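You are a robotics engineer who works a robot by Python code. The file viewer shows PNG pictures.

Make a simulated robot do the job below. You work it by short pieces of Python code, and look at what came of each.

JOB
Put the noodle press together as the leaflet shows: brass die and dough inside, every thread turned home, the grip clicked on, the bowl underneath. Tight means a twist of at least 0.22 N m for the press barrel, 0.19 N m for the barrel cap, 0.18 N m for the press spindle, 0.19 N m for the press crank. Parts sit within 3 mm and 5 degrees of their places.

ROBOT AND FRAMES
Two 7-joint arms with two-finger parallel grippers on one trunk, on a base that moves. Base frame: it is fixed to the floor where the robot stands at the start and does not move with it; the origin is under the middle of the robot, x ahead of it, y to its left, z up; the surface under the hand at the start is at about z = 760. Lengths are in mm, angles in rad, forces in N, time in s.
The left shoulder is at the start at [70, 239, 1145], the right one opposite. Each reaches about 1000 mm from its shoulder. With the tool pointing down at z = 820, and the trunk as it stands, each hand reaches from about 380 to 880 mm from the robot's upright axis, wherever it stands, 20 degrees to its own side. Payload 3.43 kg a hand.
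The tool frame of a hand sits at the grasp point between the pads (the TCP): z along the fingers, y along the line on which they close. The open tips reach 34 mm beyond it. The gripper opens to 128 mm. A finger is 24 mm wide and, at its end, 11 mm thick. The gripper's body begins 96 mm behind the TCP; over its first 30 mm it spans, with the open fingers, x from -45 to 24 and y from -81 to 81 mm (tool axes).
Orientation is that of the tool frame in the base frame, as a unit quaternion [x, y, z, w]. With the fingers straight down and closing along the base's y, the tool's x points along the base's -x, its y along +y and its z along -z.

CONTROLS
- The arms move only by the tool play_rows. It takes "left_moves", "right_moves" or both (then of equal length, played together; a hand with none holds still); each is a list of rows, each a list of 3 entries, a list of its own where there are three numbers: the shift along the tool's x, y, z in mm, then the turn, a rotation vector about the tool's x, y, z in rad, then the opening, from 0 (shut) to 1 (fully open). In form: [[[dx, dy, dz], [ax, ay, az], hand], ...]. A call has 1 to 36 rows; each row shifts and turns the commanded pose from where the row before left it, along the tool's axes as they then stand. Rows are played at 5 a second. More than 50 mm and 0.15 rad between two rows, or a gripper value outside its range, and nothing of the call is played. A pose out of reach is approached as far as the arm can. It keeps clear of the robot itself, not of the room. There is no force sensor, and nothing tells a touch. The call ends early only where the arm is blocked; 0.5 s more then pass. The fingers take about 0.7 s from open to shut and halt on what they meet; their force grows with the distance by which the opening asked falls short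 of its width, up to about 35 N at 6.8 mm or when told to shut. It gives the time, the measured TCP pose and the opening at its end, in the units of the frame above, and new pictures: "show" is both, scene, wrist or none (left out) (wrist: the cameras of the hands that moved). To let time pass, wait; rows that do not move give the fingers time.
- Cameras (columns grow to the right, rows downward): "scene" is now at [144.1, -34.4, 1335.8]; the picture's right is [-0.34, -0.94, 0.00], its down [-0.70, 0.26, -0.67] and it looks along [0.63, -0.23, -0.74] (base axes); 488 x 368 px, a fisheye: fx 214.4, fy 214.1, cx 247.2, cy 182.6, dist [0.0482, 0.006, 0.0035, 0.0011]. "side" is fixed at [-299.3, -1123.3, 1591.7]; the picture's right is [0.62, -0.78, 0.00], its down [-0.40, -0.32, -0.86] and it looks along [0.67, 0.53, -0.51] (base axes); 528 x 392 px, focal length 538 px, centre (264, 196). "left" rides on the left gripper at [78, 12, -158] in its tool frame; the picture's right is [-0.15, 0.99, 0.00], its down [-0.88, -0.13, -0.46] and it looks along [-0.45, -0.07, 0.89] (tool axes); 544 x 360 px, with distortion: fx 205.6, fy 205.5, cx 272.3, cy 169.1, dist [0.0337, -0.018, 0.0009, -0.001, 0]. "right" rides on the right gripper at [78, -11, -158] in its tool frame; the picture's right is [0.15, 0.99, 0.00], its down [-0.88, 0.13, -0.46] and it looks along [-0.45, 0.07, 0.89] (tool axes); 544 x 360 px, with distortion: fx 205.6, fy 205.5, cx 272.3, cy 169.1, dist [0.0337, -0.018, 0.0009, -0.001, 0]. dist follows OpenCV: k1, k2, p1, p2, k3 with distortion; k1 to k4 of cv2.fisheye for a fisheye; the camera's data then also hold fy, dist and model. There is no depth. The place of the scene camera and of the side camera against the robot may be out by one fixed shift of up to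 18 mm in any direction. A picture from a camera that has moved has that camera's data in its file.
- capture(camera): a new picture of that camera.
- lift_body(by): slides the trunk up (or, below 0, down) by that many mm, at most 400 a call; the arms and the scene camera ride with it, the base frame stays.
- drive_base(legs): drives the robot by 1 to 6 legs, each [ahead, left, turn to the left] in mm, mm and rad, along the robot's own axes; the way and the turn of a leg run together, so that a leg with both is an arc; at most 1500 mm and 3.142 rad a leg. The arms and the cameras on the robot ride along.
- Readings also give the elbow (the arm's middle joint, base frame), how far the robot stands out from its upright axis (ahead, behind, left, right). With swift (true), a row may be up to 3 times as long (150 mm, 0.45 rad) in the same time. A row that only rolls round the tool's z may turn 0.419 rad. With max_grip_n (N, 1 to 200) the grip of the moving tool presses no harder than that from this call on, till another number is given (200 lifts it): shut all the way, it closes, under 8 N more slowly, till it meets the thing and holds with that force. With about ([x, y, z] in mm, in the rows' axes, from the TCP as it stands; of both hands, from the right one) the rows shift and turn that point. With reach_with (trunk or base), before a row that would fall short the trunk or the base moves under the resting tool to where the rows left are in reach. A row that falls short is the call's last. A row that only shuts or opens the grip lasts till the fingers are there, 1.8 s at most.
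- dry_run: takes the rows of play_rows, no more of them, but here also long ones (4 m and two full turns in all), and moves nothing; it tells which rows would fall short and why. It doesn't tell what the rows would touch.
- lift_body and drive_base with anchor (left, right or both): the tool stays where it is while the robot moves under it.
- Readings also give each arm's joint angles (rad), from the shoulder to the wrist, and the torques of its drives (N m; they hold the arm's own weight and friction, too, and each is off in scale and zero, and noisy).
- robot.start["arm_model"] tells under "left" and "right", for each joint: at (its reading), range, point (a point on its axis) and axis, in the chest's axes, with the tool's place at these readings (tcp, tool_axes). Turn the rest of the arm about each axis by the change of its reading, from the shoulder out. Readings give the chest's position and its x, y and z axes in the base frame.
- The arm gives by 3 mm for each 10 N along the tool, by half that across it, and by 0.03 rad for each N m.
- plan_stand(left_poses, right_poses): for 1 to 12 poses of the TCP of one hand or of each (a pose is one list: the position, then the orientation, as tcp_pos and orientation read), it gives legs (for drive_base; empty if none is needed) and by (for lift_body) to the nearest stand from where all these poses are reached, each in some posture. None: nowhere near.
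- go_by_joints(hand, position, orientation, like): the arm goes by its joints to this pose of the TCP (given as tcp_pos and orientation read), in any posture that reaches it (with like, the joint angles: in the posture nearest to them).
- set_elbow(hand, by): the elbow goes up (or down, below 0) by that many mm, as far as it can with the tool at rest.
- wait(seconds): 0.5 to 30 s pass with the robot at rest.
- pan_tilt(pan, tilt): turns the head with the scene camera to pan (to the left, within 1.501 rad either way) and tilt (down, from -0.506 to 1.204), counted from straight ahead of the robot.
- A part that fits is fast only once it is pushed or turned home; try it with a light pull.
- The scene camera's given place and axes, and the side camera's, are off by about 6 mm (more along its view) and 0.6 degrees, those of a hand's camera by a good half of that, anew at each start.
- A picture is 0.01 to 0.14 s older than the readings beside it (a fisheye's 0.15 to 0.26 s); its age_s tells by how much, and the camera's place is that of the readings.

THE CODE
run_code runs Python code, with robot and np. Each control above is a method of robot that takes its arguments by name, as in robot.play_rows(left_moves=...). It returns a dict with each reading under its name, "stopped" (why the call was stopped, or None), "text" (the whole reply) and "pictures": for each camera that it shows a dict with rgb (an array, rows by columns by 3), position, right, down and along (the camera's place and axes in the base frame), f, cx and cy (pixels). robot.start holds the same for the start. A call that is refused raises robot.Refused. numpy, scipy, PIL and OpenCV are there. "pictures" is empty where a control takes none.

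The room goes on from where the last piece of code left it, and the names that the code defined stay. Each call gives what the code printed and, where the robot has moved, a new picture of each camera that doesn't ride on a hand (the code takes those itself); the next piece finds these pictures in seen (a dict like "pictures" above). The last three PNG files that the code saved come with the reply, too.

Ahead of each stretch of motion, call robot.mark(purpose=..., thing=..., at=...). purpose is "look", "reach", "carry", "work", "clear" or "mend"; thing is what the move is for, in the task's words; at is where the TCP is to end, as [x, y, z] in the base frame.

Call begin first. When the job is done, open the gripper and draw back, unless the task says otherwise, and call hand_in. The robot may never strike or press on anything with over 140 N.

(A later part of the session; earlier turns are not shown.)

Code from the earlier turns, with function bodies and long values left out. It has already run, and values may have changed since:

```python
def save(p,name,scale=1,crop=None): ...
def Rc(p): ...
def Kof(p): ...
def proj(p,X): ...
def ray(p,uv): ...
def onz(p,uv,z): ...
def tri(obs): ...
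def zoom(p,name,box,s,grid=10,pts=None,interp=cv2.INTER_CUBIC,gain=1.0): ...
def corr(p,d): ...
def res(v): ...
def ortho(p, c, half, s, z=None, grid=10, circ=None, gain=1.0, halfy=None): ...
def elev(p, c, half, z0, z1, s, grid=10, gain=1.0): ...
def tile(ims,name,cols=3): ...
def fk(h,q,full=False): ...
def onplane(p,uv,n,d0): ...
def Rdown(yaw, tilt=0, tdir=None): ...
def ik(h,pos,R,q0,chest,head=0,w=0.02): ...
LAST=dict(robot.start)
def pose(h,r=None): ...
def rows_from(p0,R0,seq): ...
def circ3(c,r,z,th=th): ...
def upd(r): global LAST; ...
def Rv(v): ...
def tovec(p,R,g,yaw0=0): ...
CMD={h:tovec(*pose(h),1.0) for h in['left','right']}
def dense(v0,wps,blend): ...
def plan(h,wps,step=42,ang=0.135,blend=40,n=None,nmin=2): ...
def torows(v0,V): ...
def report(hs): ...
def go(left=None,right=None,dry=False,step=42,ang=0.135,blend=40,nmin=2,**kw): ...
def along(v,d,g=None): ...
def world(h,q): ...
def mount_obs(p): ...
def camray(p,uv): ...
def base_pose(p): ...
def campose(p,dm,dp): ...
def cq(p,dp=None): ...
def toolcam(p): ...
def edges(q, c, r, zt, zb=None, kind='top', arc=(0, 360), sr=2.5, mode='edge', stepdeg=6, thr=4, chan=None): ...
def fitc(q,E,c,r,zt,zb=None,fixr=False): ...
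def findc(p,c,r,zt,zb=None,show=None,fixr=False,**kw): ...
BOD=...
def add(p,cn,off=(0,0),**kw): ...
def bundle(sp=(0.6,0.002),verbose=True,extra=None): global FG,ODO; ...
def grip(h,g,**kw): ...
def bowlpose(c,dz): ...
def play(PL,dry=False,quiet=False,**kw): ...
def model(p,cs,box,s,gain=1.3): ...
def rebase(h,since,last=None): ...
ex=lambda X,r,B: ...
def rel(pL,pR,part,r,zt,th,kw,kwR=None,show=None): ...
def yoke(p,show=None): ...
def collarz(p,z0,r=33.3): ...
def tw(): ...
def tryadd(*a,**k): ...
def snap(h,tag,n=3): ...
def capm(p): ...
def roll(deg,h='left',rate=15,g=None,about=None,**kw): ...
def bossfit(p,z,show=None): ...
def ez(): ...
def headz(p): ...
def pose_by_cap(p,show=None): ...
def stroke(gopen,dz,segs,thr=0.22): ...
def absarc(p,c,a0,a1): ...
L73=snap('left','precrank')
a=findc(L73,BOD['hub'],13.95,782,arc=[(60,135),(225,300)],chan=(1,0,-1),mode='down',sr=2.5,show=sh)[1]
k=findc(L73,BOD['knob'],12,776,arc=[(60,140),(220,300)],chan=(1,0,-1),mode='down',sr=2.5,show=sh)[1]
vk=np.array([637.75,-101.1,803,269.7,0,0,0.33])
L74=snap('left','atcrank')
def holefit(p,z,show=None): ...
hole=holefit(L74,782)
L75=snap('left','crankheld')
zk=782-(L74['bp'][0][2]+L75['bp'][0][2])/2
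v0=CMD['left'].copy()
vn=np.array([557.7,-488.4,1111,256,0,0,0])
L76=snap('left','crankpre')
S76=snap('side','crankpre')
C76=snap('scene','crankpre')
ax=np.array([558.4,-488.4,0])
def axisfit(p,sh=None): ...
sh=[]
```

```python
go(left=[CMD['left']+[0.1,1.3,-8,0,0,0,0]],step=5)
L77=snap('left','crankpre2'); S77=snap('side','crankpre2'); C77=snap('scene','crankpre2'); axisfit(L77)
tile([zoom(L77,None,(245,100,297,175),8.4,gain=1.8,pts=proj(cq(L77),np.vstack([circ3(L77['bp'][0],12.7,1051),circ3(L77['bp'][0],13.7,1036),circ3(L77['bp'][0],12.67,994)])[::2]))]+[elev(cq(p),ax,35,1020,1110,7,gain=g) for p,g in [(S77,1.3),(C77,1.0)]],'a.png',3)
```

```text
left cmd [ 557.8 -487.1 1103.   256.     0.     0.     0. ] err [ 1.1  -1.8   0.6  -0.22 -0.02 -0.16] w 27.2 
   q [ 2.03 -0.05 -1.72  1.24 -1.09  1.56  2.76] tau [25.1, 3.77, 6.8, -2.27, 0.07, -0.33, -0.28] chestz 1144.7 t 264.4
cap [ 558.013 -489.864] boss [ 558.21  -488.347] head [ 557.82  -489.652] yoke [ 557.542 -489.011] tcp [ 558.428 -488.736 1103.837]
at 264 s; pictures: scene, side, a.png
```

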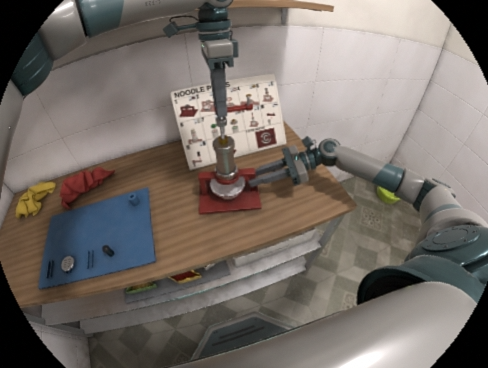

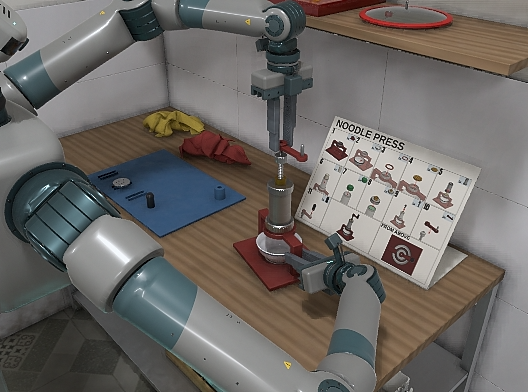

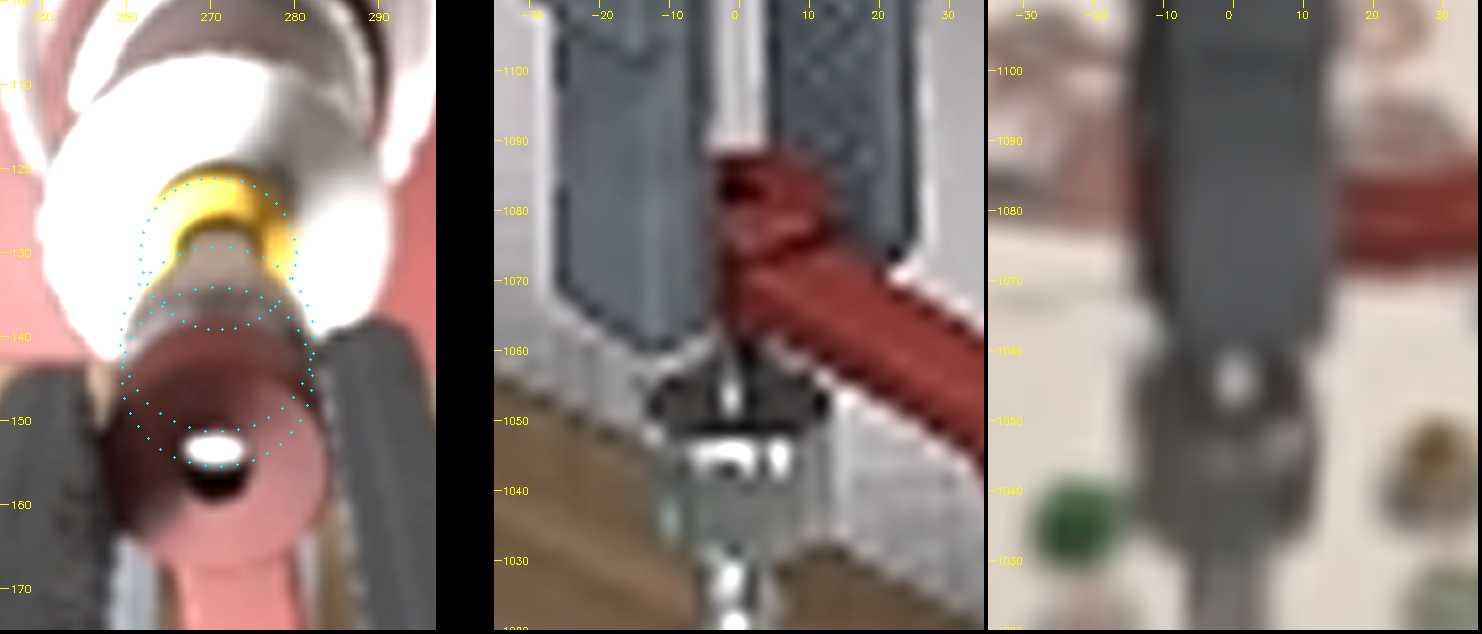

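```python
for d,st in [((-0.25,-0.35,-8.5),5),((0,0,-3),5),((0,0,-3),5)]:
    go(left=[CMD['left']+[*d,0,0,0,0]],step=st)
    p=snap('left','crankdown',1); print('z',p['bp'][0],'ez',p['bp'][0][2]-CMD['left'][2])
    if p['bp'][0][2]-CMD['left'][2]>2.2 or ez()[1]<23: break
L78=snap('left','crankon'); S78=snap('side','crankon'); C78=snap('scene','crankon')
tile([zoom(L78,None,(240,105,305,225),5.3,gain=1.5)]+[elev(cq(p),ax,35,1020,1110,7,gain=g) for p,g in [(S78,1.3),(C78,1.0)]],'a.png',3)
```

```text
left cmd [ 557.55 -487.45 1094.5   256.      0.      0.      0.  ] err [ 0.95 -0.15 -0.1  -0.22 -0.02 -0.16] w 27.2 
   q [ 2.02 -0.05 -1.72  1.26 -1.1   1.55  2.76] tau [25.7, 4.45, 7.09, -2.03, 0.12, -0.29, -0.37] chestz 1144.7 t 265.5
z [ 558.951 -488.01  1095.203] ez 0.703065740924103
left cmd [ 557.55 -487.45 1091.5   256.      0.      0.      0.  ] err [ 0.55 -0.65 -0.8  -0.13 -0.04 -0.32] w 27.2 
   q [ 2.01 -0.05 -1.72  1.27 -1.1   1.54  2.77] tau [26.54, 3.71, 8.08, -1.78, 0.59, 0.97, -0.37] chestz 1145.0 t 266.5
z [ 558.281 -488.743 1091.205] ez -0.29462220879349843
left cmd [ 557.55 -487.45 1088.5   256.      0.      0.      0.  ] err [ 0.55 -0.65  2.2  -0.13 -0.04 -0.32] w 27.2 
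   q [ 2.01 -0.05 -1.73  1.26 -1.1   1.54  2.77] tau [22.65, 2.41, 4.94, -0.83, 0.75, 0.63, -0.35] chestz 1144.9 t 267.4
z [ 558.202 -488.742 1091.201] ez 2.701172417381713
at 267 s; pictures: scene, side, a.png
```

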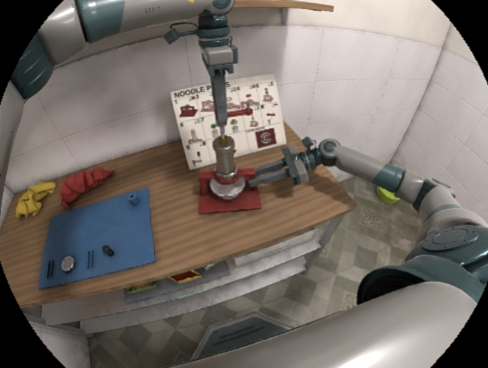

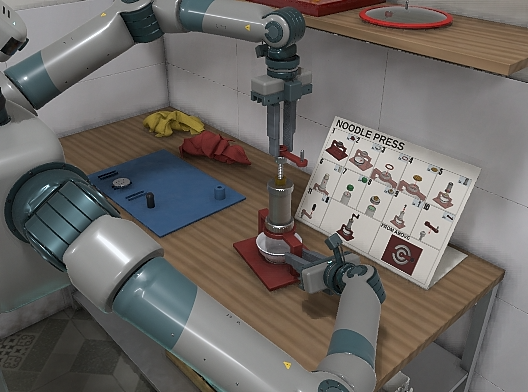

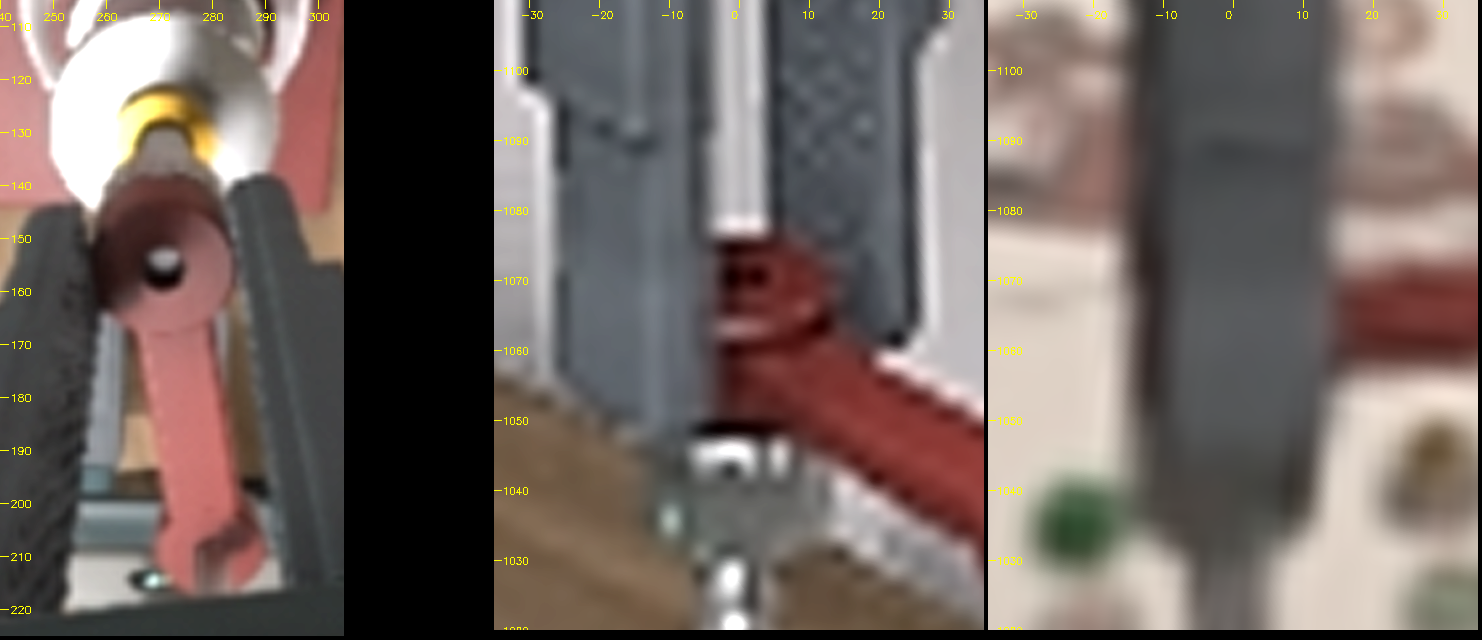

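```python
import inspect
print(CMD)
pl=snap('left','c0'); pr=snap('right','c0r')
from PIL import Image
Image.fromarray(pl['rgb']).resize((1088,720),Image.LANCZOS).save('l.png')
Image.fromarray(pr['rgb']).resize((1088,720),Image.LANCZOS).save('r.png')
ps=robot.capture(camera='scene')
print(ps.keys())
Image.fromarray(ps['pictures']['scene']['rgb']).resize((976,736),Image.LANCZOS).save('s.png')
```

```text
{'left': array([ 557.55, -487.45, 1088.5 ,  256.  ,    0.  ,    0.  ,    0.  ]), 'right': array([ 517.612, -580.115,  833.629, -113.8  ,   28.248,   64.047,    0.   ])}
dict_keys(['stopped', 'text', 'taken', 'pictures'])
at 267 s; pictures: l.png, r.png, s.png
```

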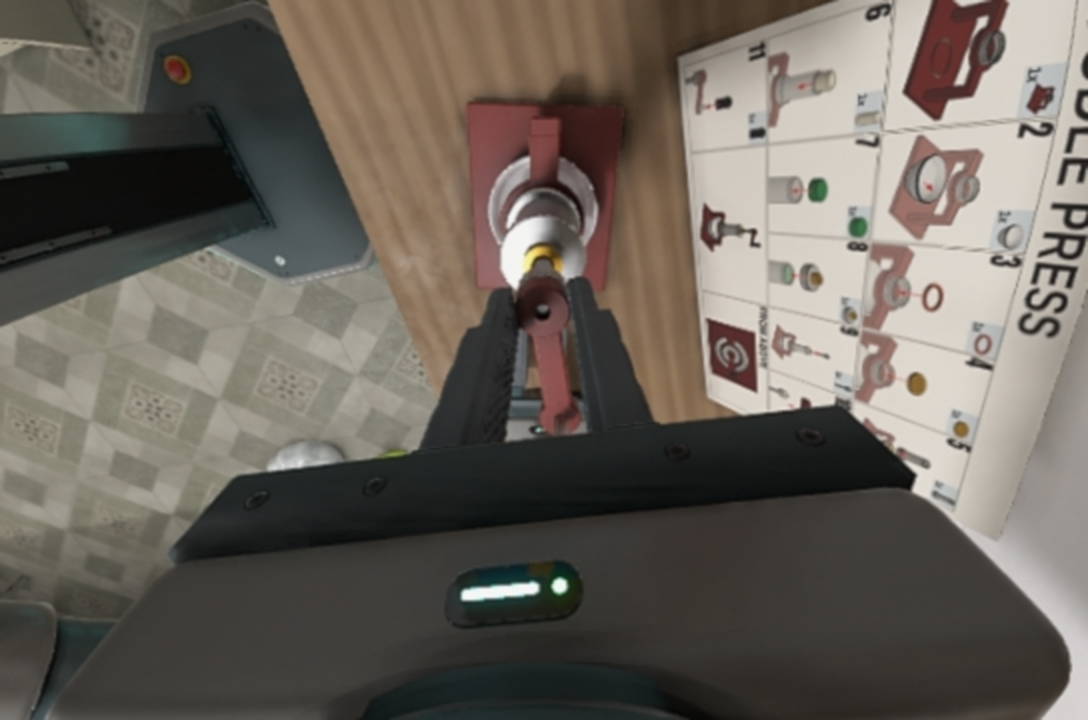

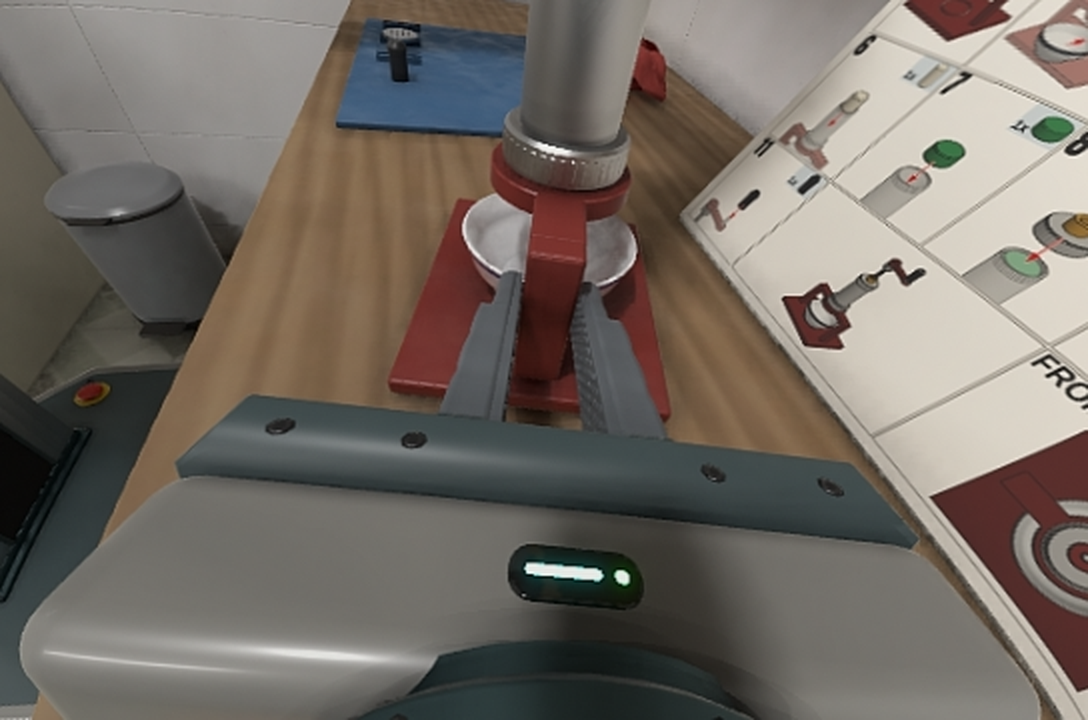

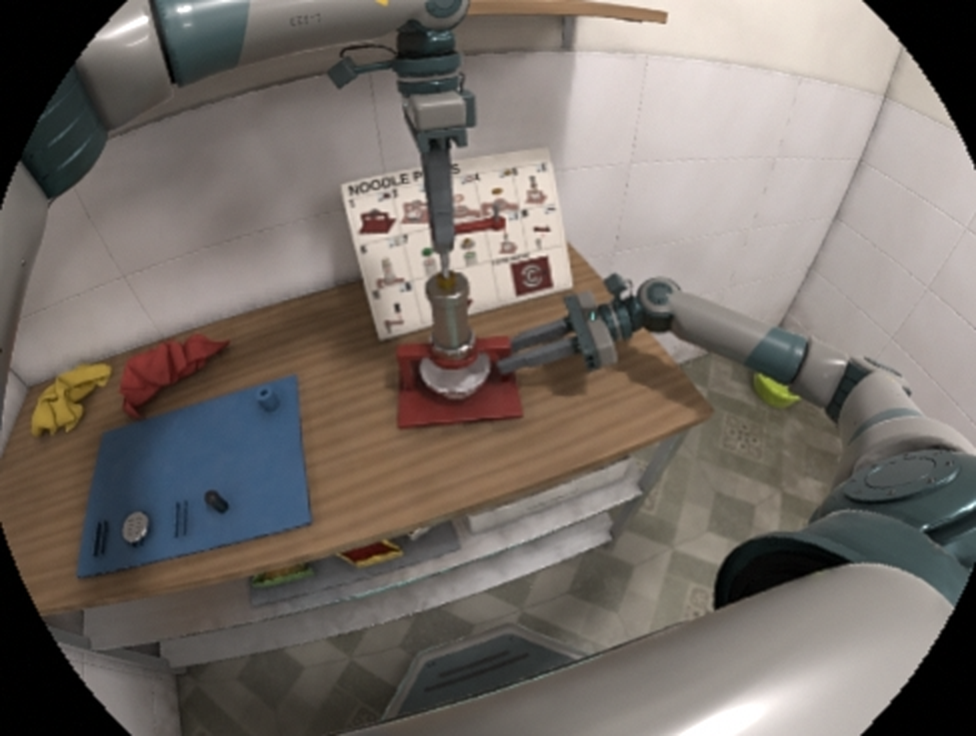

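```python
robot.mark(purpose='work',thing='press crank',at=[558,-488,1088])
for d in (-170,-60,-45,-45):
    roll(d); p=snap('left','crk',1); print('twist,lag',np.round(tw(),2),p['bp'][0],np.round(ez(),2))
    if tw()[0]>0.25 and tw()[1]>0.3: break
save(p,'l.png',2)
```

```text
left cmd [ 557.55 -487.45 1088.5    86.      0.      0.      0.  ] err [ 1.05 -0.55  2.   -0.21 -0.01 -0.16] w 27.2 
   q [ 1.84 -0.05 -1.45  1.26 -1.35  1.75 -0.13] tau [24.22, 2.29, 5.77, -0.48, -0.29, -0.27, -0.4] chestz 1144.8 t 270.6
twist,lag [ 0.08 -0.21] [ 558.333 -487.816 1090.816] [ 2.   24.22]
left cmd [ 557.55 -487.45 1088.5    26.      0.      0.      0.  ] err [ 1.25 -0.65  1.8  -0.23  0.05 -0.22] w 27.2 
   q [ 1.84 -0.05 -1.44  1.26 -1.35  1.75 -1.17] tau [23.9, 2.45, 5.81, -0.45, 0.22, 0.25, -0.3] chestz 1145.5 t 272.4
twist,lag [-0.02 -0.23] [ 558.827 -487.624 1090.402] [ 1.8 23.9]
left cmd [ 557.55 -487.45 1088.5   -19.      0.      0.      0.  ] err [ 1.25 -0.85  1.7  -0.11  0.    0.  ] w 27.2 
   q [ 1.81 -0.05 -1.4   1.26 -1.39  1.78 -1.95] tau [24.19, 1.67, 5.91, 0.71, 0.2, 0.37, -0.33] chestz 1145.5 t 273.6
twist,lag [ 0.01 -0.11] [ 559.044 -488.286 1091.22 ] [ 1.7  24.19]
left cmd [ 557.55 -487.45 1088.5   -64.      0.      0.      0.  ] err [ 1.15 -1.05  1.5  -0.27  0.1  -0.06] w 27.2 
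   q [ 1.81 -0.05 -1.41  1.26 -1.38  1.78 -2.74] tau [25.73, 2.6, 6.45, 1.36, 0.16, 0.3, -0.4] chestz 1142.8 t 274.8
twist,lag [ 0.08 -0.27] [ 558.93  -488.54  1090.404] [ 1.5  25.73]
at 275 s; pictures: scene, side, l.png
```

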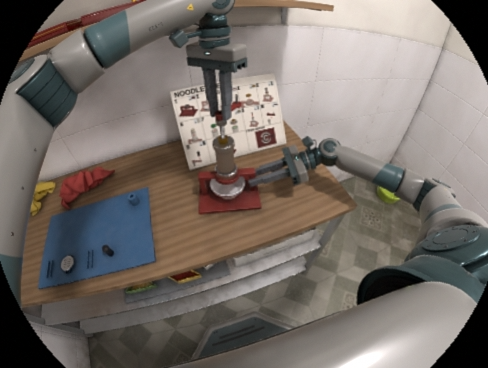

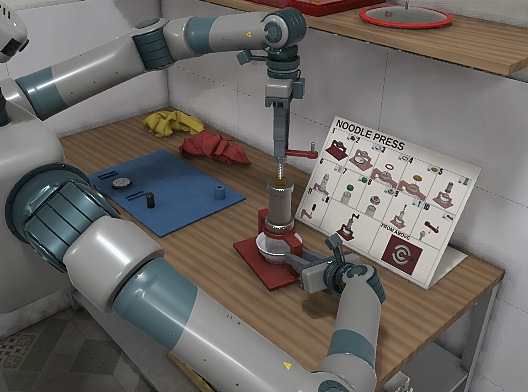

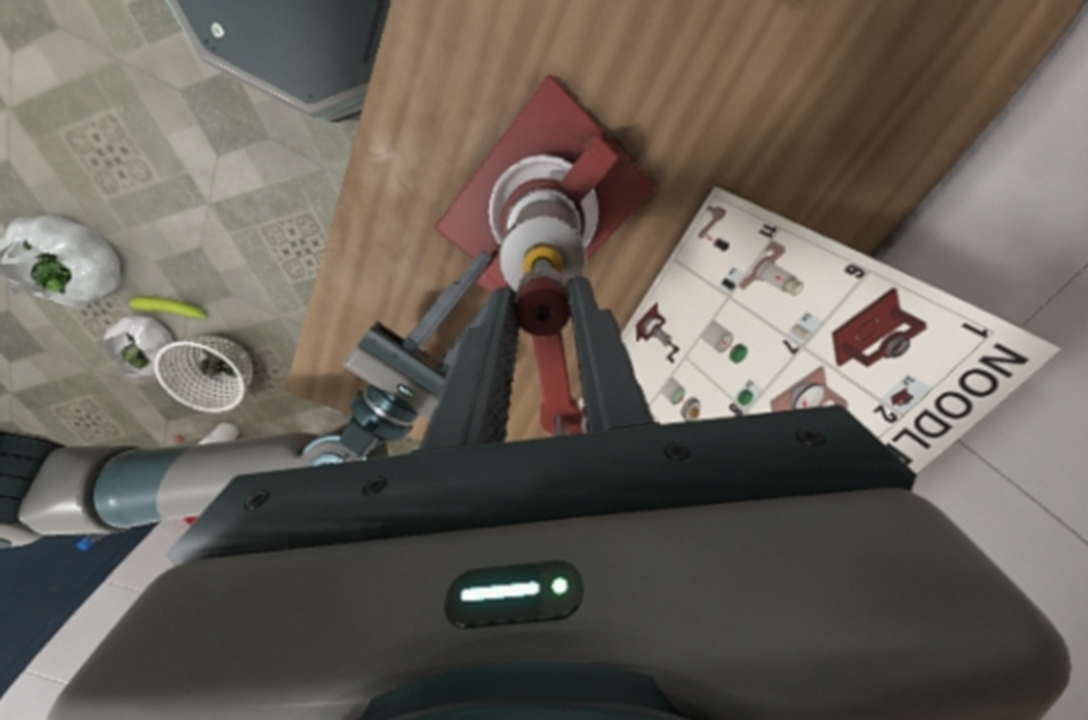

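```python
p0=snap('left','crk_a'); print(p0['bp'][0])
v=CMD['left'].copy(); v[2]=1092.8
play({'left':np.array([v]*2)})
p1=snap('left','crk_b'); print(p1['bp'][0], ez())
sd=robot.capture(camera='side')['pictures']['side']
a=Image.fromarray(p0['rgb']).crop((232,110,312,200)).resize((480,540),Image.BICUBIC)
b=Image.fromarray(p1['rgb']).crop((232,110,312,200)).resize((480,540),Image.BICUBIC)
c=Image.fromarray(sd['rgb']).crop((255,125,335,215)).resize((480,540),Image.BICUBIC)
tile([np.array(a),np.array(b),np.array(c)],'t.png')
```

```text
[ 558.93  -488.54  1090.404]
left cmd [ 557.55 -487.45 1092.8   -64.      0.      0.      0.  ] err [ 1.25 -1.05 -2.8  -0.42 -0.06 -0.1 ] w 27.2 
   q [ 1.81 -0.05 -1.41  1.26 -1.38  1.78 -2.74] tau [29.82, 4.25, 8.17, 0.02, -0.04, 0.55, -0.42] chestz 1142.6 t 275.3
[ 559.392 -488.319 1090.298] (np.float64(-2.7999999999999545), np.float64(29.82))
at 275 s; pictures: scene, side, t.png
```

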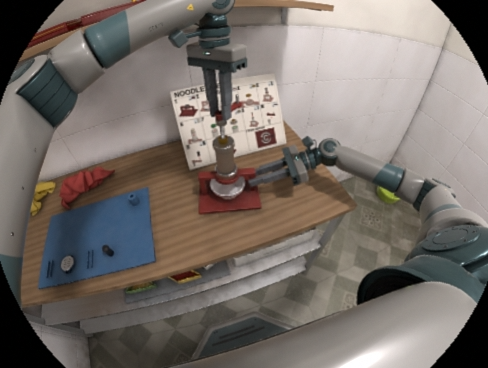

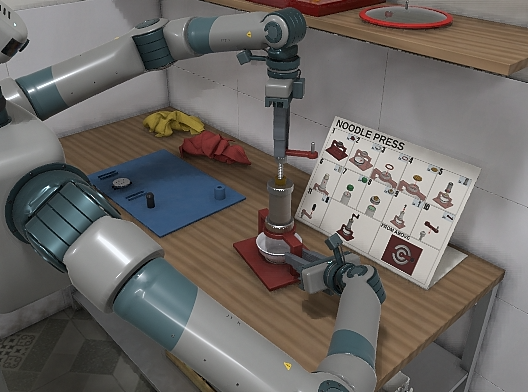

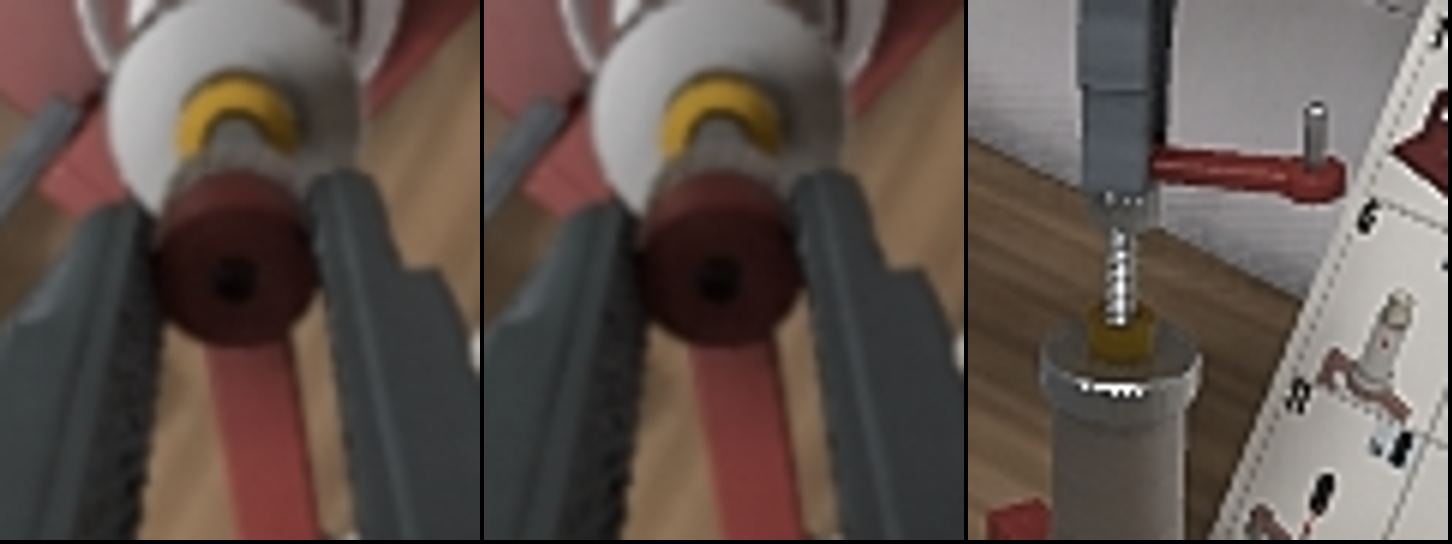

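```python
robot.mark(purpose='work',thing='press crank',at=[558,-488,1097])
grip('left',0.33)
v=CMD['left'].copy(); v[2]=1101.5
play({'left':np.array([v])})
p=snap('left','crk_c'); print(p['bp'][0])
sd=robot.capture(camera='side')['pictures']['side']
a=Image.fromarray(p['rgb']).crop((212,110,332,230)).resize((600,600),Image.BICUBIC)
c=Image.fromarray(sd['rgb']).crop((255,125,335,205)).resize((600,600),Image.BICUBIC)
tile([np.array(a),np.array(c)],'t.png',2)
```

```text
left cmd [ 557.55 -487.45 1092.8   -64.      0.      0.      0.33] err [ 2.35  0.85  0.9  -0.42 -0.16 -0.04] w 41.9 
   q [ 1.82 -0.05 -1.41  1.26 -1.38  1.78 -2.74] tau [26.72, 1.56, 7.81, -0.15, 0.1, -0.18, -0.33] chestz 1142.8 t 276.0
left cmd [ 557.55 -487.45 1101.5   -64.      0.      0.      0.33] err [ 0.95 -0.05  0.5  -0.42 -0.16 -0.04] w 41.9 
   q [ 1.83 -0.05 -1.4   1.25 -1.37  1.79 -2.75] tau [26.55, 2.02, 7.32, 0.14, 0.16, -0.08, -0.38] chestz 1142.8 t 276.7
[ 558.263 -487.527 1102.055]
at 277 s; pictures: scene, side, t.png
```

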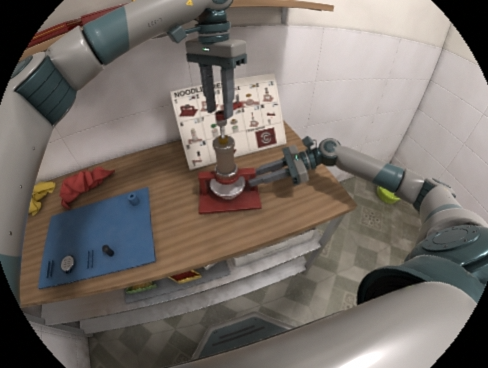

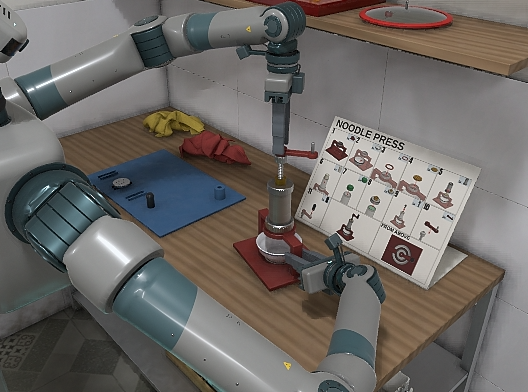

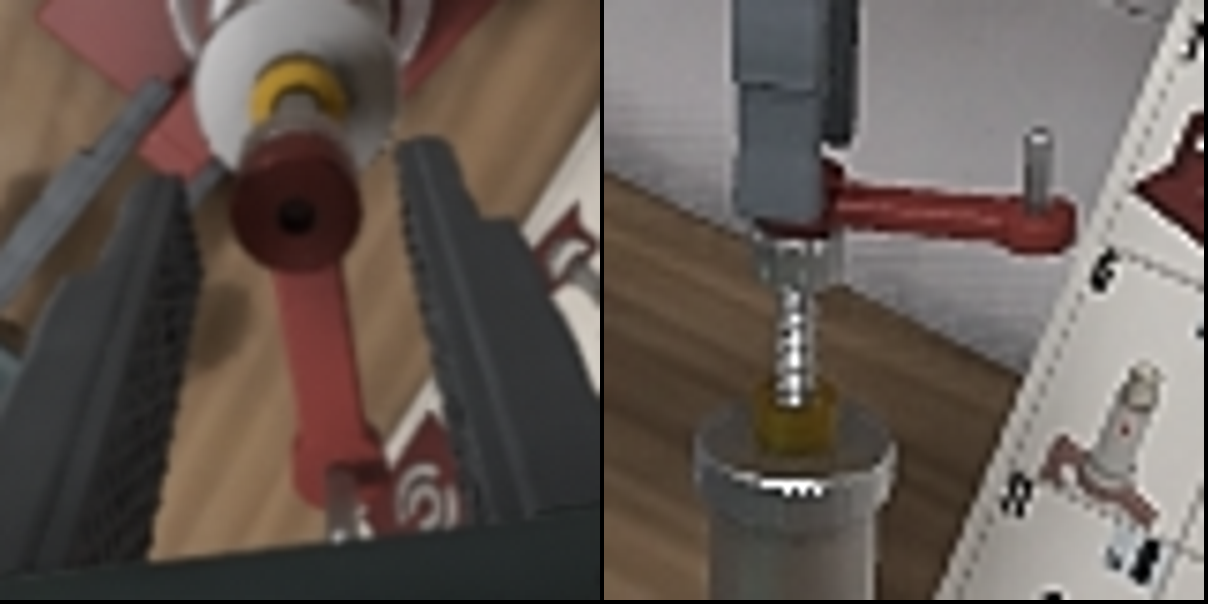

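```python
roll(256-CMD['left'][3],rate=22)
v=CMD['left'].copy(); v[:3]=[557.7,-487.9,1096.8]
play({'left':np.array([v])})
p=snap('left','crk_d'); print(p['bp'][0])
sd=robot.capture(camera='side')['pictures']['side']
a=Image.fromarray(p['rgb']).crop((212,110,332,230)).resize((600,600),Image.BICUBIC)
c=Image.fromarray(sd['rgb']).crop((255,125,335,205)).resize((600,600),Image.BICUBIC)
tile([np.array(a),np.array(c)],'t.png',2)
```

```text
left cmd [ 557.55 -487.45 1101.5   256.      0.      0.      0.33] err [ 0.85 -0.55  0.2  -0.22  0.02  0.16] w 41.9 
   q [ 2.22 -0.12 -2.04  1.25 -0.77  1.36  2.6 ] tau [24.7, 6.1, 4.35, -4.23, 0.07, -0.26, -0.34] chestz 1142.7 t 280.4
left cmd [ 557.7  -487.9  1096.8   256.      0.      0.      0.33] err [ 1.3   0.1   0.5  -0.54  0.02  0.16] w 41.9 
   q [ 2.22 -0.12 -2.05  1.25 -0.77  1.35  2.6 ] tau [24.27, 6.72, 4.53, -4.08, 0.03, -0.33, -0.24] chestz 1142.7 t 281.0
[ 559.207 -487.779 1098.182]
at 281 s; pictures: scene, side, t.png
```

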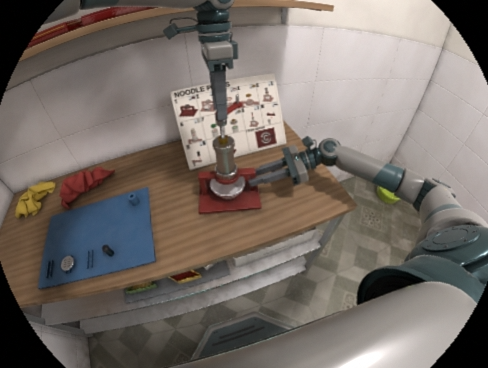

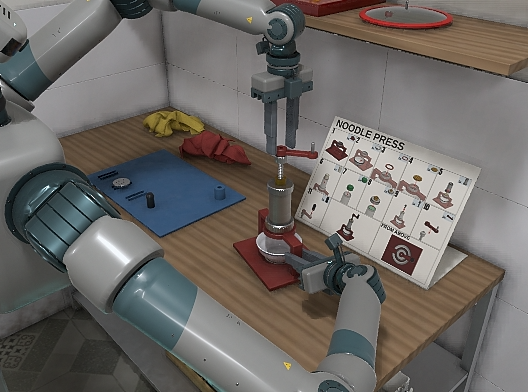

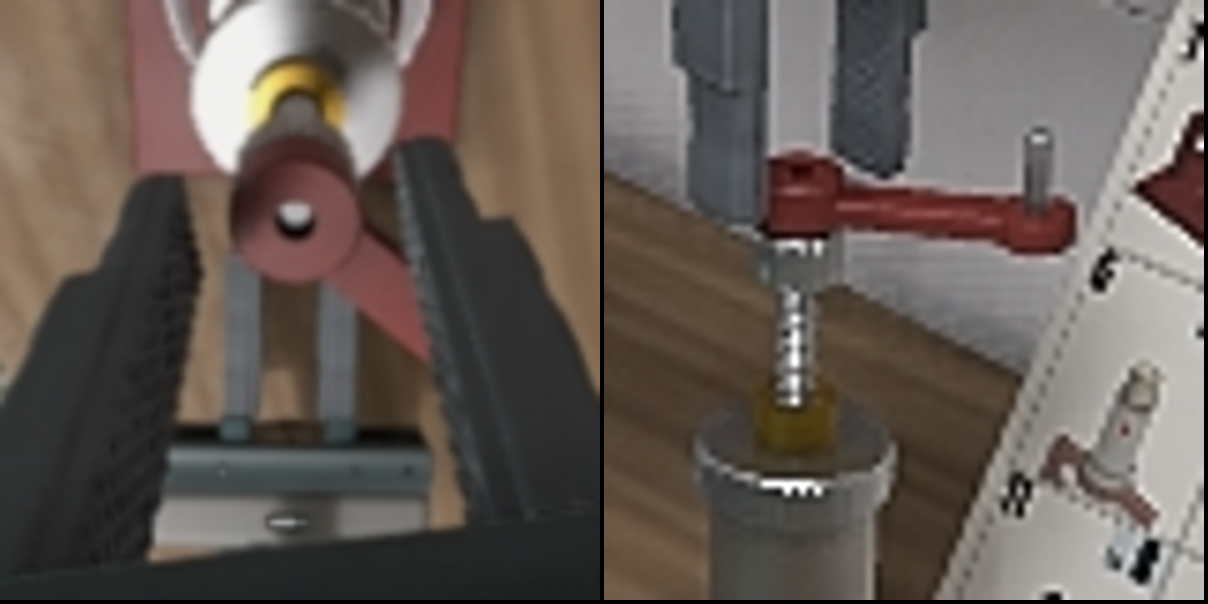

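```python
grip('left',0.0,max_grip_n=200)
pa=snap('left','crk_e',1)
for d in (-140,-60,-60,-60):
    roll(d); p=snap('left','crk',1); print('twist,lag',np.round(tw(),2),p['bp'][0],np.round(ez(),2))
    if tw()[0]>0.25 and tw()[1]>0.3: break
sd=robot.capture(camera='side')['pictures']['side']
a=Image.fromarray(pa['rgb']).crop((212,110,332,230)).resize((480,480),Image.BICUBIC)
b=Image.fromarray(p['rgb']).crop((212,110,332,230)).resize((480,480),Image.BICUBIC)
c=Image.fromarray(sd['rgb']).crop((245,125,325,205)).resize((480,480),Image.BICUBIC)
tile([np.array(a),np.array(b),np.array(c)],'t.png',3)
```

```text
left cmd [ 557.7 -487.9 1096.8  256.     0.     0.     0. ] err [ 0.5   2.2  -0.1  -0.22 -0.01  0.57] w 27.2 
   q [ 2.22 -0.12 -2.05  1.25 -0.77  1.36  2.6 ] tau [23.89, 3.61, 6.62, -4.68, 0.76, -1.45, -0.24] chestz 1142.8 t 281.6
left cmd [ 557.7 -487.9 1096.8  116.     0.     0.     0. ] err [ 1.   -3.1  -1.3   0.15  0.17 -0.38] w 27.2 
   q [ 1.99 -0.05 -1.68  1.26 -1.14  1.57  0.34] tau [26.38, 5.73, 6.61, -0.86, 0.69, 1.71, -0.43] chestz 1145.3 t 284.4
twist,lag [0.11 0.15] [ 558.364 -490.138 1096.429] [-1.3  26.38]
left cmd [ 557.7 -487.9 1096.8   56.     0.     0.     0. ] err [-0.4  -1.8  -1.3  -0.31  0.01 -0.26] w 27.2 
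   q [ 1.92 -0.04 -1.56  1.26 -1.24  1.66 -0.68] tau [26.91, 6.36, 6.0, -2.17, -0.8, 1.34, -0.48] chestz 1145.1 t 285.9
twist,lag [ 0.16 -0.31] [ 557.062 -489.849 1095.919] [-1.3  26.91]
left cmd [ 557.7 -487.9 1096.8   -4.     0.     0.     0. ] err [-0.5   0.   -1.8  -0.47 -0.12 -0.11] w 27.2 
   q [ 1.86 -0.05 -1.47  1.26 -1.32  1.74 -1.7 ] tau [28.01, 5.27, 7.38, -1.98, -1.56, -0.08, -0.45] chestz 1145.2 t 287.4
twist,lag [ 0.13 -0.47] [ 556.978 -488.184 1096.018] [-1.8  28.01]
left cmd [ 557.7 -487.9 1096.8  -64.     0.     0.     0. ] err [ 1.2   2.3  -1.4  -0.27 -0.44  0.81] w 27.2 
   q [ 1.82 -0.06 -1.42  1.24 -1.37  1.79 -2.75] tau [28.72, 1.72, 9.04, -1.36, -1.05, -1.78, -0.43] chestz 1145.2 t 288.9
twist,lag [ 0.11 -0.27] [ 558.712 -486.079 1095.714] [-1.4  28.72]
at 289 s; pictures: scene, side, t.png
```

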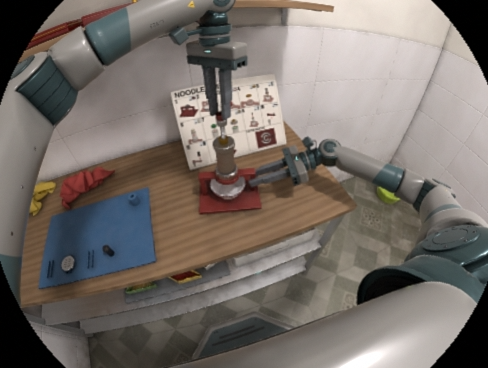

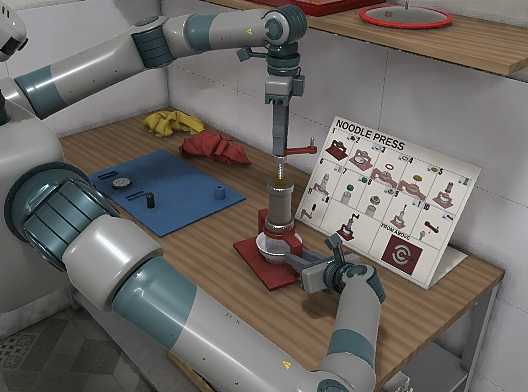

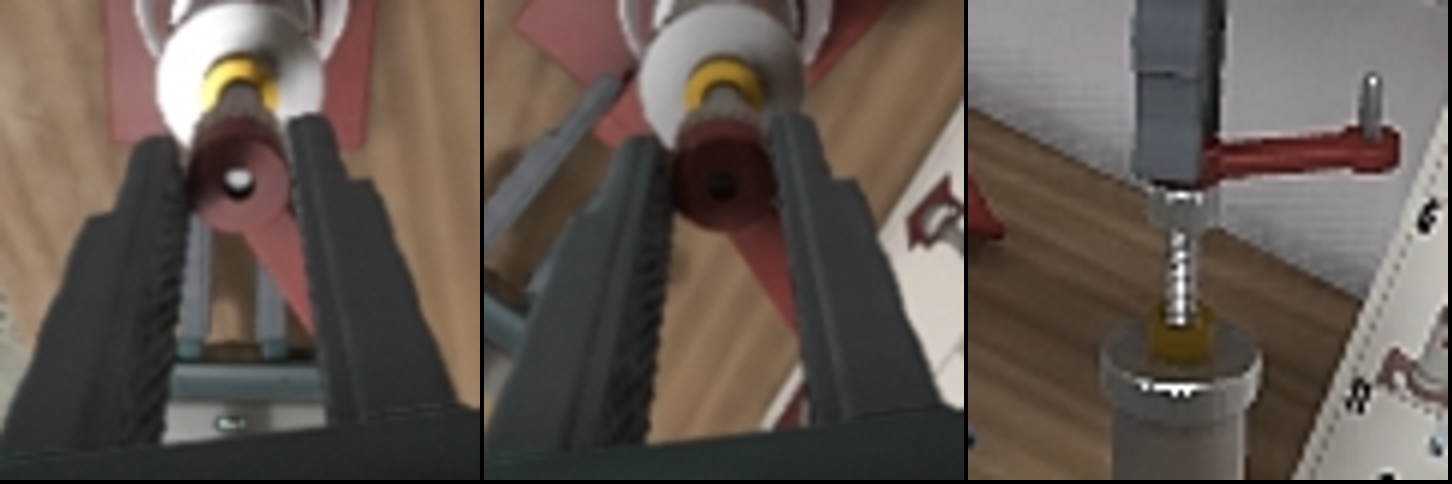

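```python
grip('left',0.33)
v=CMD['left'].copy(); v[:3]=[557.6,-487.8,1100.5]
play({'left':np.array([v])})
roll(156-CMD['left'][3],rate=22)
p=snap('left','crk_f'); print(p['bp'][0])
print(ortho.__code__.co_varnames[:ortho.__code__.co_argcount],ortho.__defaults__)
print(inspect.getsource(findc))
Image.fromarray(p['rgb']).crop((172,30,372,230)).resize((900,900),Image.BICUBIC).save('l.png')
```

```text
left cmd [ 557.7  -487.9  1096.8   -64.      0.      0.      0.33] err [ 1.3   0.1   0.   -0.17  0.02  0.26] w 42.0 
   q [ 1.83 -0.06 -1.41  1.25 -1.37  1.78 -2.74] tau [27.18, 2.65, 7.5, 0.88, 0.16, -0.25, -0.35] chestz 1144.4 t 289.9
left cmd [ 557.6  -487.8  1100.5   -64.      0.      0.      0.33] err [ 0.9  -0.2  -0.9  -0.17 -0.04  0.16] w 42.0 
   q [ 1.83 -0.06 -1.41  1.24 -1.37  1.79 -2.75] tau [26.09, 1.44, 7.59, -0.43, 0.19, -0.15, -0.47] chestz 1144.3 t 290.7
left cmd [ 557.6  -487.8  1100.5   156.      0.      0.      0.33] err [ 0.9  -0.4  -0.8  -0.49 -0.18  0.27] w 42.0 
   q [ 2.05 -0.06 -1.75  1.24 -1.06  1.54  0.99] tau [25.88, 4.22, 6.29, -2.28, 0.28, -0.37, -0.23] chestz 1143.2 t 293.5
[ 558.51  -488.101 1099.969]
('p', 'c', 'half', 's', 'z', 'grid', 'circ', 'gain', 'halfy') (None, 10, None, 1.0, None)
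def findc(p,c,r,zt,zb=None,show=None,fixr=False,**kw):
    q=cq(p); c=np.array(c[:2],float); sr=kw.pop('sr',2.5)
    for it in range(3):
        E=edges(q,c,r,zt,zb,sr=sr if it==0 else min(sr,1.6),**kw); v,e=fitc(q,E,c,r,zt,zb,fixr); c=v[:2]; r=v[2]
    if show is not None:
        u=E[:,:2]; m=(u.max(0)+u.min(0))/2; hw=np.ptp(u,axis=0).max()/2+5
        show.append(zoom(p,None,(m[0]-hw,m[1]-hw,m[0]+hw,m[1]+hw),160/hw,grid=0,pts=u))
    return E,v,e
at 294 s; pictures: scene, side, l.png
```

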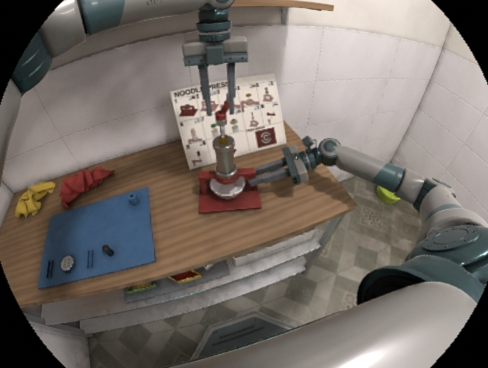

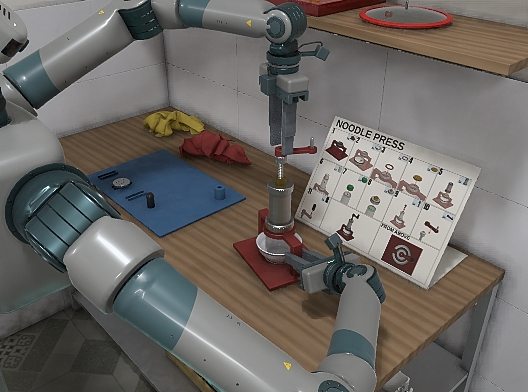

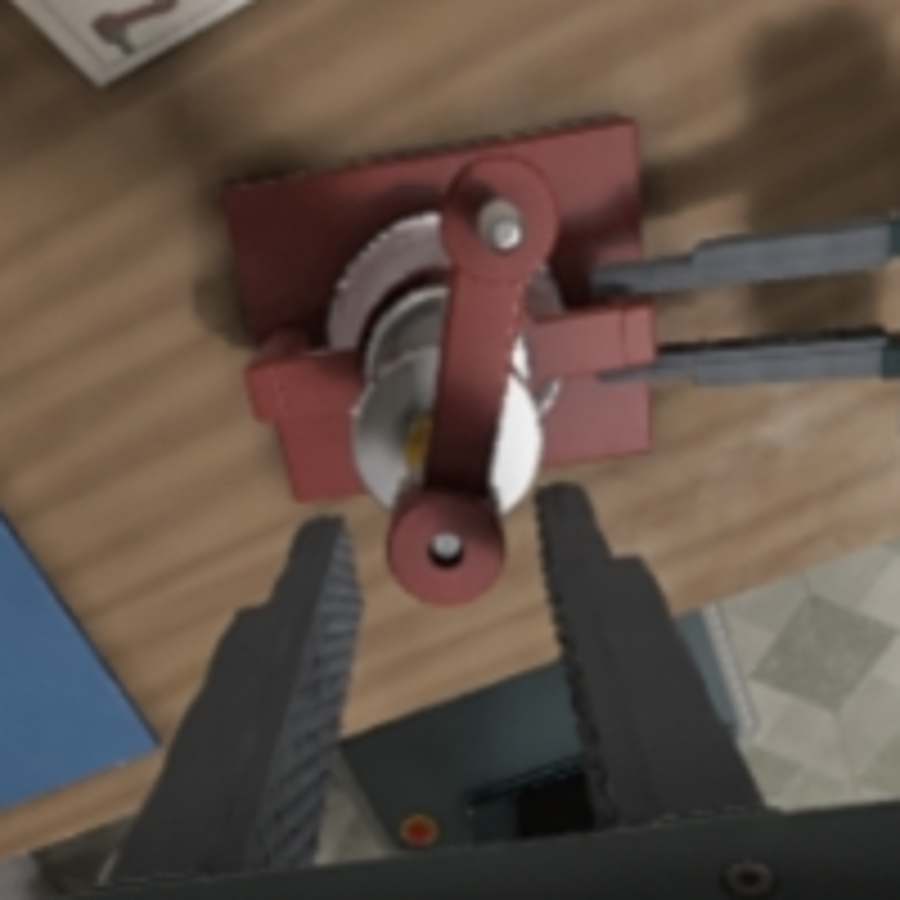

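```python
q=cq(p)
def px(x,y,crop=(172,30),s=4.5): return np.array([crop[0]+(x+0.5)/s-0.5,crop[1]+(y+0.5)/s-0.5])
hub=onz(q,px(446,547),1067); boss=onz(q,px(499,219),1061); ptop=onz(q,px(506,232),1087)
print(hub,boss,ptop)
d=np.ravel(boss)[:2]-np.ravel(hub)[:2]; print(np.degrees(np.arctan2(d[1],d[0])),np.linalg.norm(d))
im=ortho(q,[585,-510],70,6,1067,10)
Image.fromarray(np.array(im)).save('o.png')
```

```text
[ 559.166 -488.394 1067.   ] [ 610.761 -534.659 1061.   ] [ 610.299 -534.526 1087.   ]
-41.882630915514696 69.30108040986995
at 294 s; pictures: o.png
```

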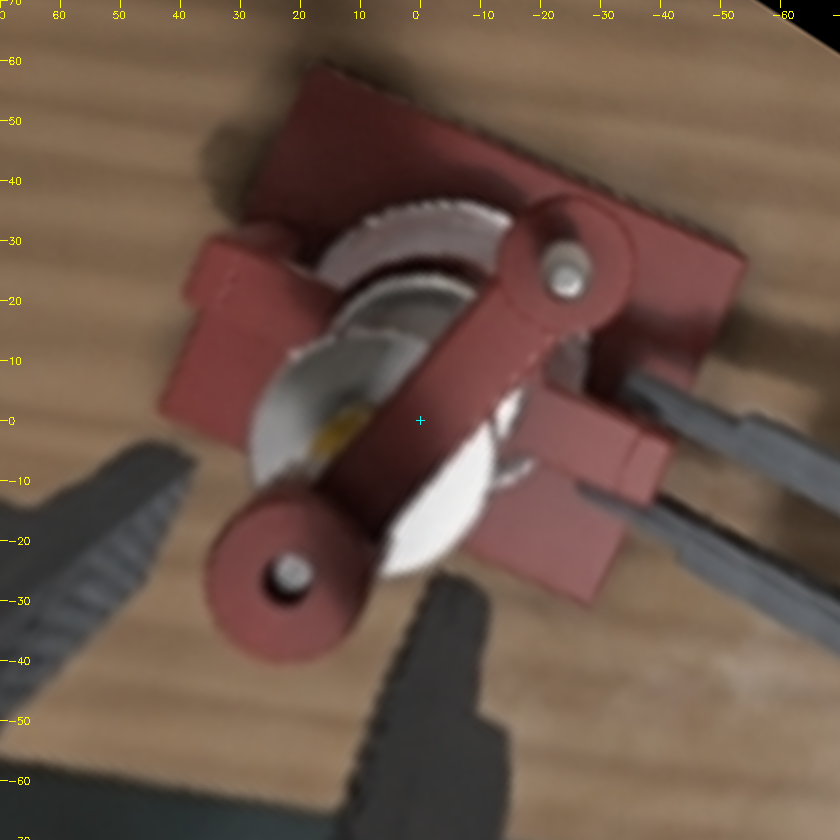

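```python
go(left=[[557.8,-487.9,1089.0,138,0,0,0.33]])
grip('left',0.0,max_grip_n=200)
pa=snap('left','crk_g',1)
for d in (-40,-20,-15,-15,-15):
    roll(d); p=snap('left','crk',1); print('twist,lag',np.round(tw(),2),p['bp'][0],np.round(ez(),2))
    if tw()[0]>0.22 and tw()[1]>0.1: break
sd=robot.capture(camera='side')['pictures']['side']
a=Image.fromarray(pa['rgb']).crop((202,50,342,190)).resize((480,480),Image.BICUBIC)
b=Image.fromarray(p['rgb']).crop((202,50,342,190)).resize((480,480),Image.BICUBIC)
c=Image.fromarray(sd['rgb']).crop((245,125,325,205)).resize((480,480),Image.BICUBIC)
tile([np.array(a),np.array(b),np.array(c)],'t.png',3)
```

```text
left cmd [ 557.8  -487.9  1089.    138.      0.      0.      0.33] err [ 0.8 -0.9 -1.2 -0.2  0.  -0. ] w 42.0 
   q [ 2.01 -0.05 -1.72  1.26 -1.11  1.55  0.71] tau [25.77, 4.12, 7.32, -2.05, 0.11, -0.36, -0.39] chestz 1143.2 t 294.8
left cmd [ 557.8 -487.9 1089.   138.     0.     0.     0. ] err [ 1.2 -0.8 -1.1 -0.2  0.  -0. ] w 27.2 
   q [ 2.01 -0.05 -1.72  1.26 -1.11  1.55  0.71] tau [25.9, 3.86, 6.69, -0.84, 0.14, -0.11, -0.37] chestz 1143.2 t 295.3
left cmd [ 557.8 -487.9 1089.    98.     0.     0.     0. ] err [ 0.4  -0.2  -1.   -0.13  0.   -0.  ] w 27.2 
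   q [ 1.96 -0.04 -1.65  1.26 -1.18  1.6   0.04] tau [26.31, 4.37, 7.08, -2.42, -0.47, -0.26, -0.4] chestz 1143.5 t 296.5
twist,lag [ 0.08 -0.13] [ 558.011 -487.638 1088.717] [-1.   26.31]
left cmd [ 557.8 -487.9 1089.    78.     0.     0.     0. ] err [ 0.4  -0.2  -1.   -0.25  0.    0.  ] w 27.2 
   q [ 1.94 -0.04 -1.61  1.26 -1.21  1.63 -0.3 ] tau [25.78, 1.12, 7.9, -2.02, 0.37, -0.29, -0.55] chestz 1143.5 t 297.5
twist,lag [ 0.23 -0.25] [ 558.194 -488.079 1088.983] [-1.   25.78]
left cmd [ 557.8 -487.9 1089.    63.     0.     0.     0. ] err [ 0.5  -0.1  -1.1  -0.33  0.16 -0.04] w 27.2 
   q [ 1.92 -0.04 -1.58  1.26 -1.24  1.65 -0.56] tau [25.53, 3.32, 7.86, -0.44, 0.27, 0.07, -0.52] chestz 1143.5 t 298.2
twist,lag [ 0.2  -0.33] [ 557.807 -488.382 1088.678] [-1.1  25.53]
left cmd [ 557.8 -487.9 1089.    48.     0.     0.     0. ] err [ 0.6 -0.2 -1.1 -0.2  0.   0. ] w 27.2 
   q [ 1.9  -0.04 -1.55  1.26 -1.26  1.67 -0.81] tau [26.04, 2.52, 7.6, -0.69, 0.32, 0.36, -0.46] chestz 1143.5 t 299.0
twist,lag [ 0.14 -0.2 ] [ 558.51  -487.661 1088.781] [-1.1  26.04]
left cmd [ 557.8 -487.9 1089.    33.     0.     0.     0. ] err [ 0.7  -0.2  -1.2  -0.23  0.    0.  ] w 27.2 
   q [ 1.89 -0.04 -1.53  1.26 -1.28  1.69 -1.07] tau [25.74, 2.85, 6.98, -0.71, 0.11, 0.38, -0.34] chestz 1143.5 t 299.8
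twist,lag [ 0.02 -0.23] [ 558.633 -487.741 1088.537] [-1.2  25.74]
at 300 s; pictures: scene, side, t.png
```

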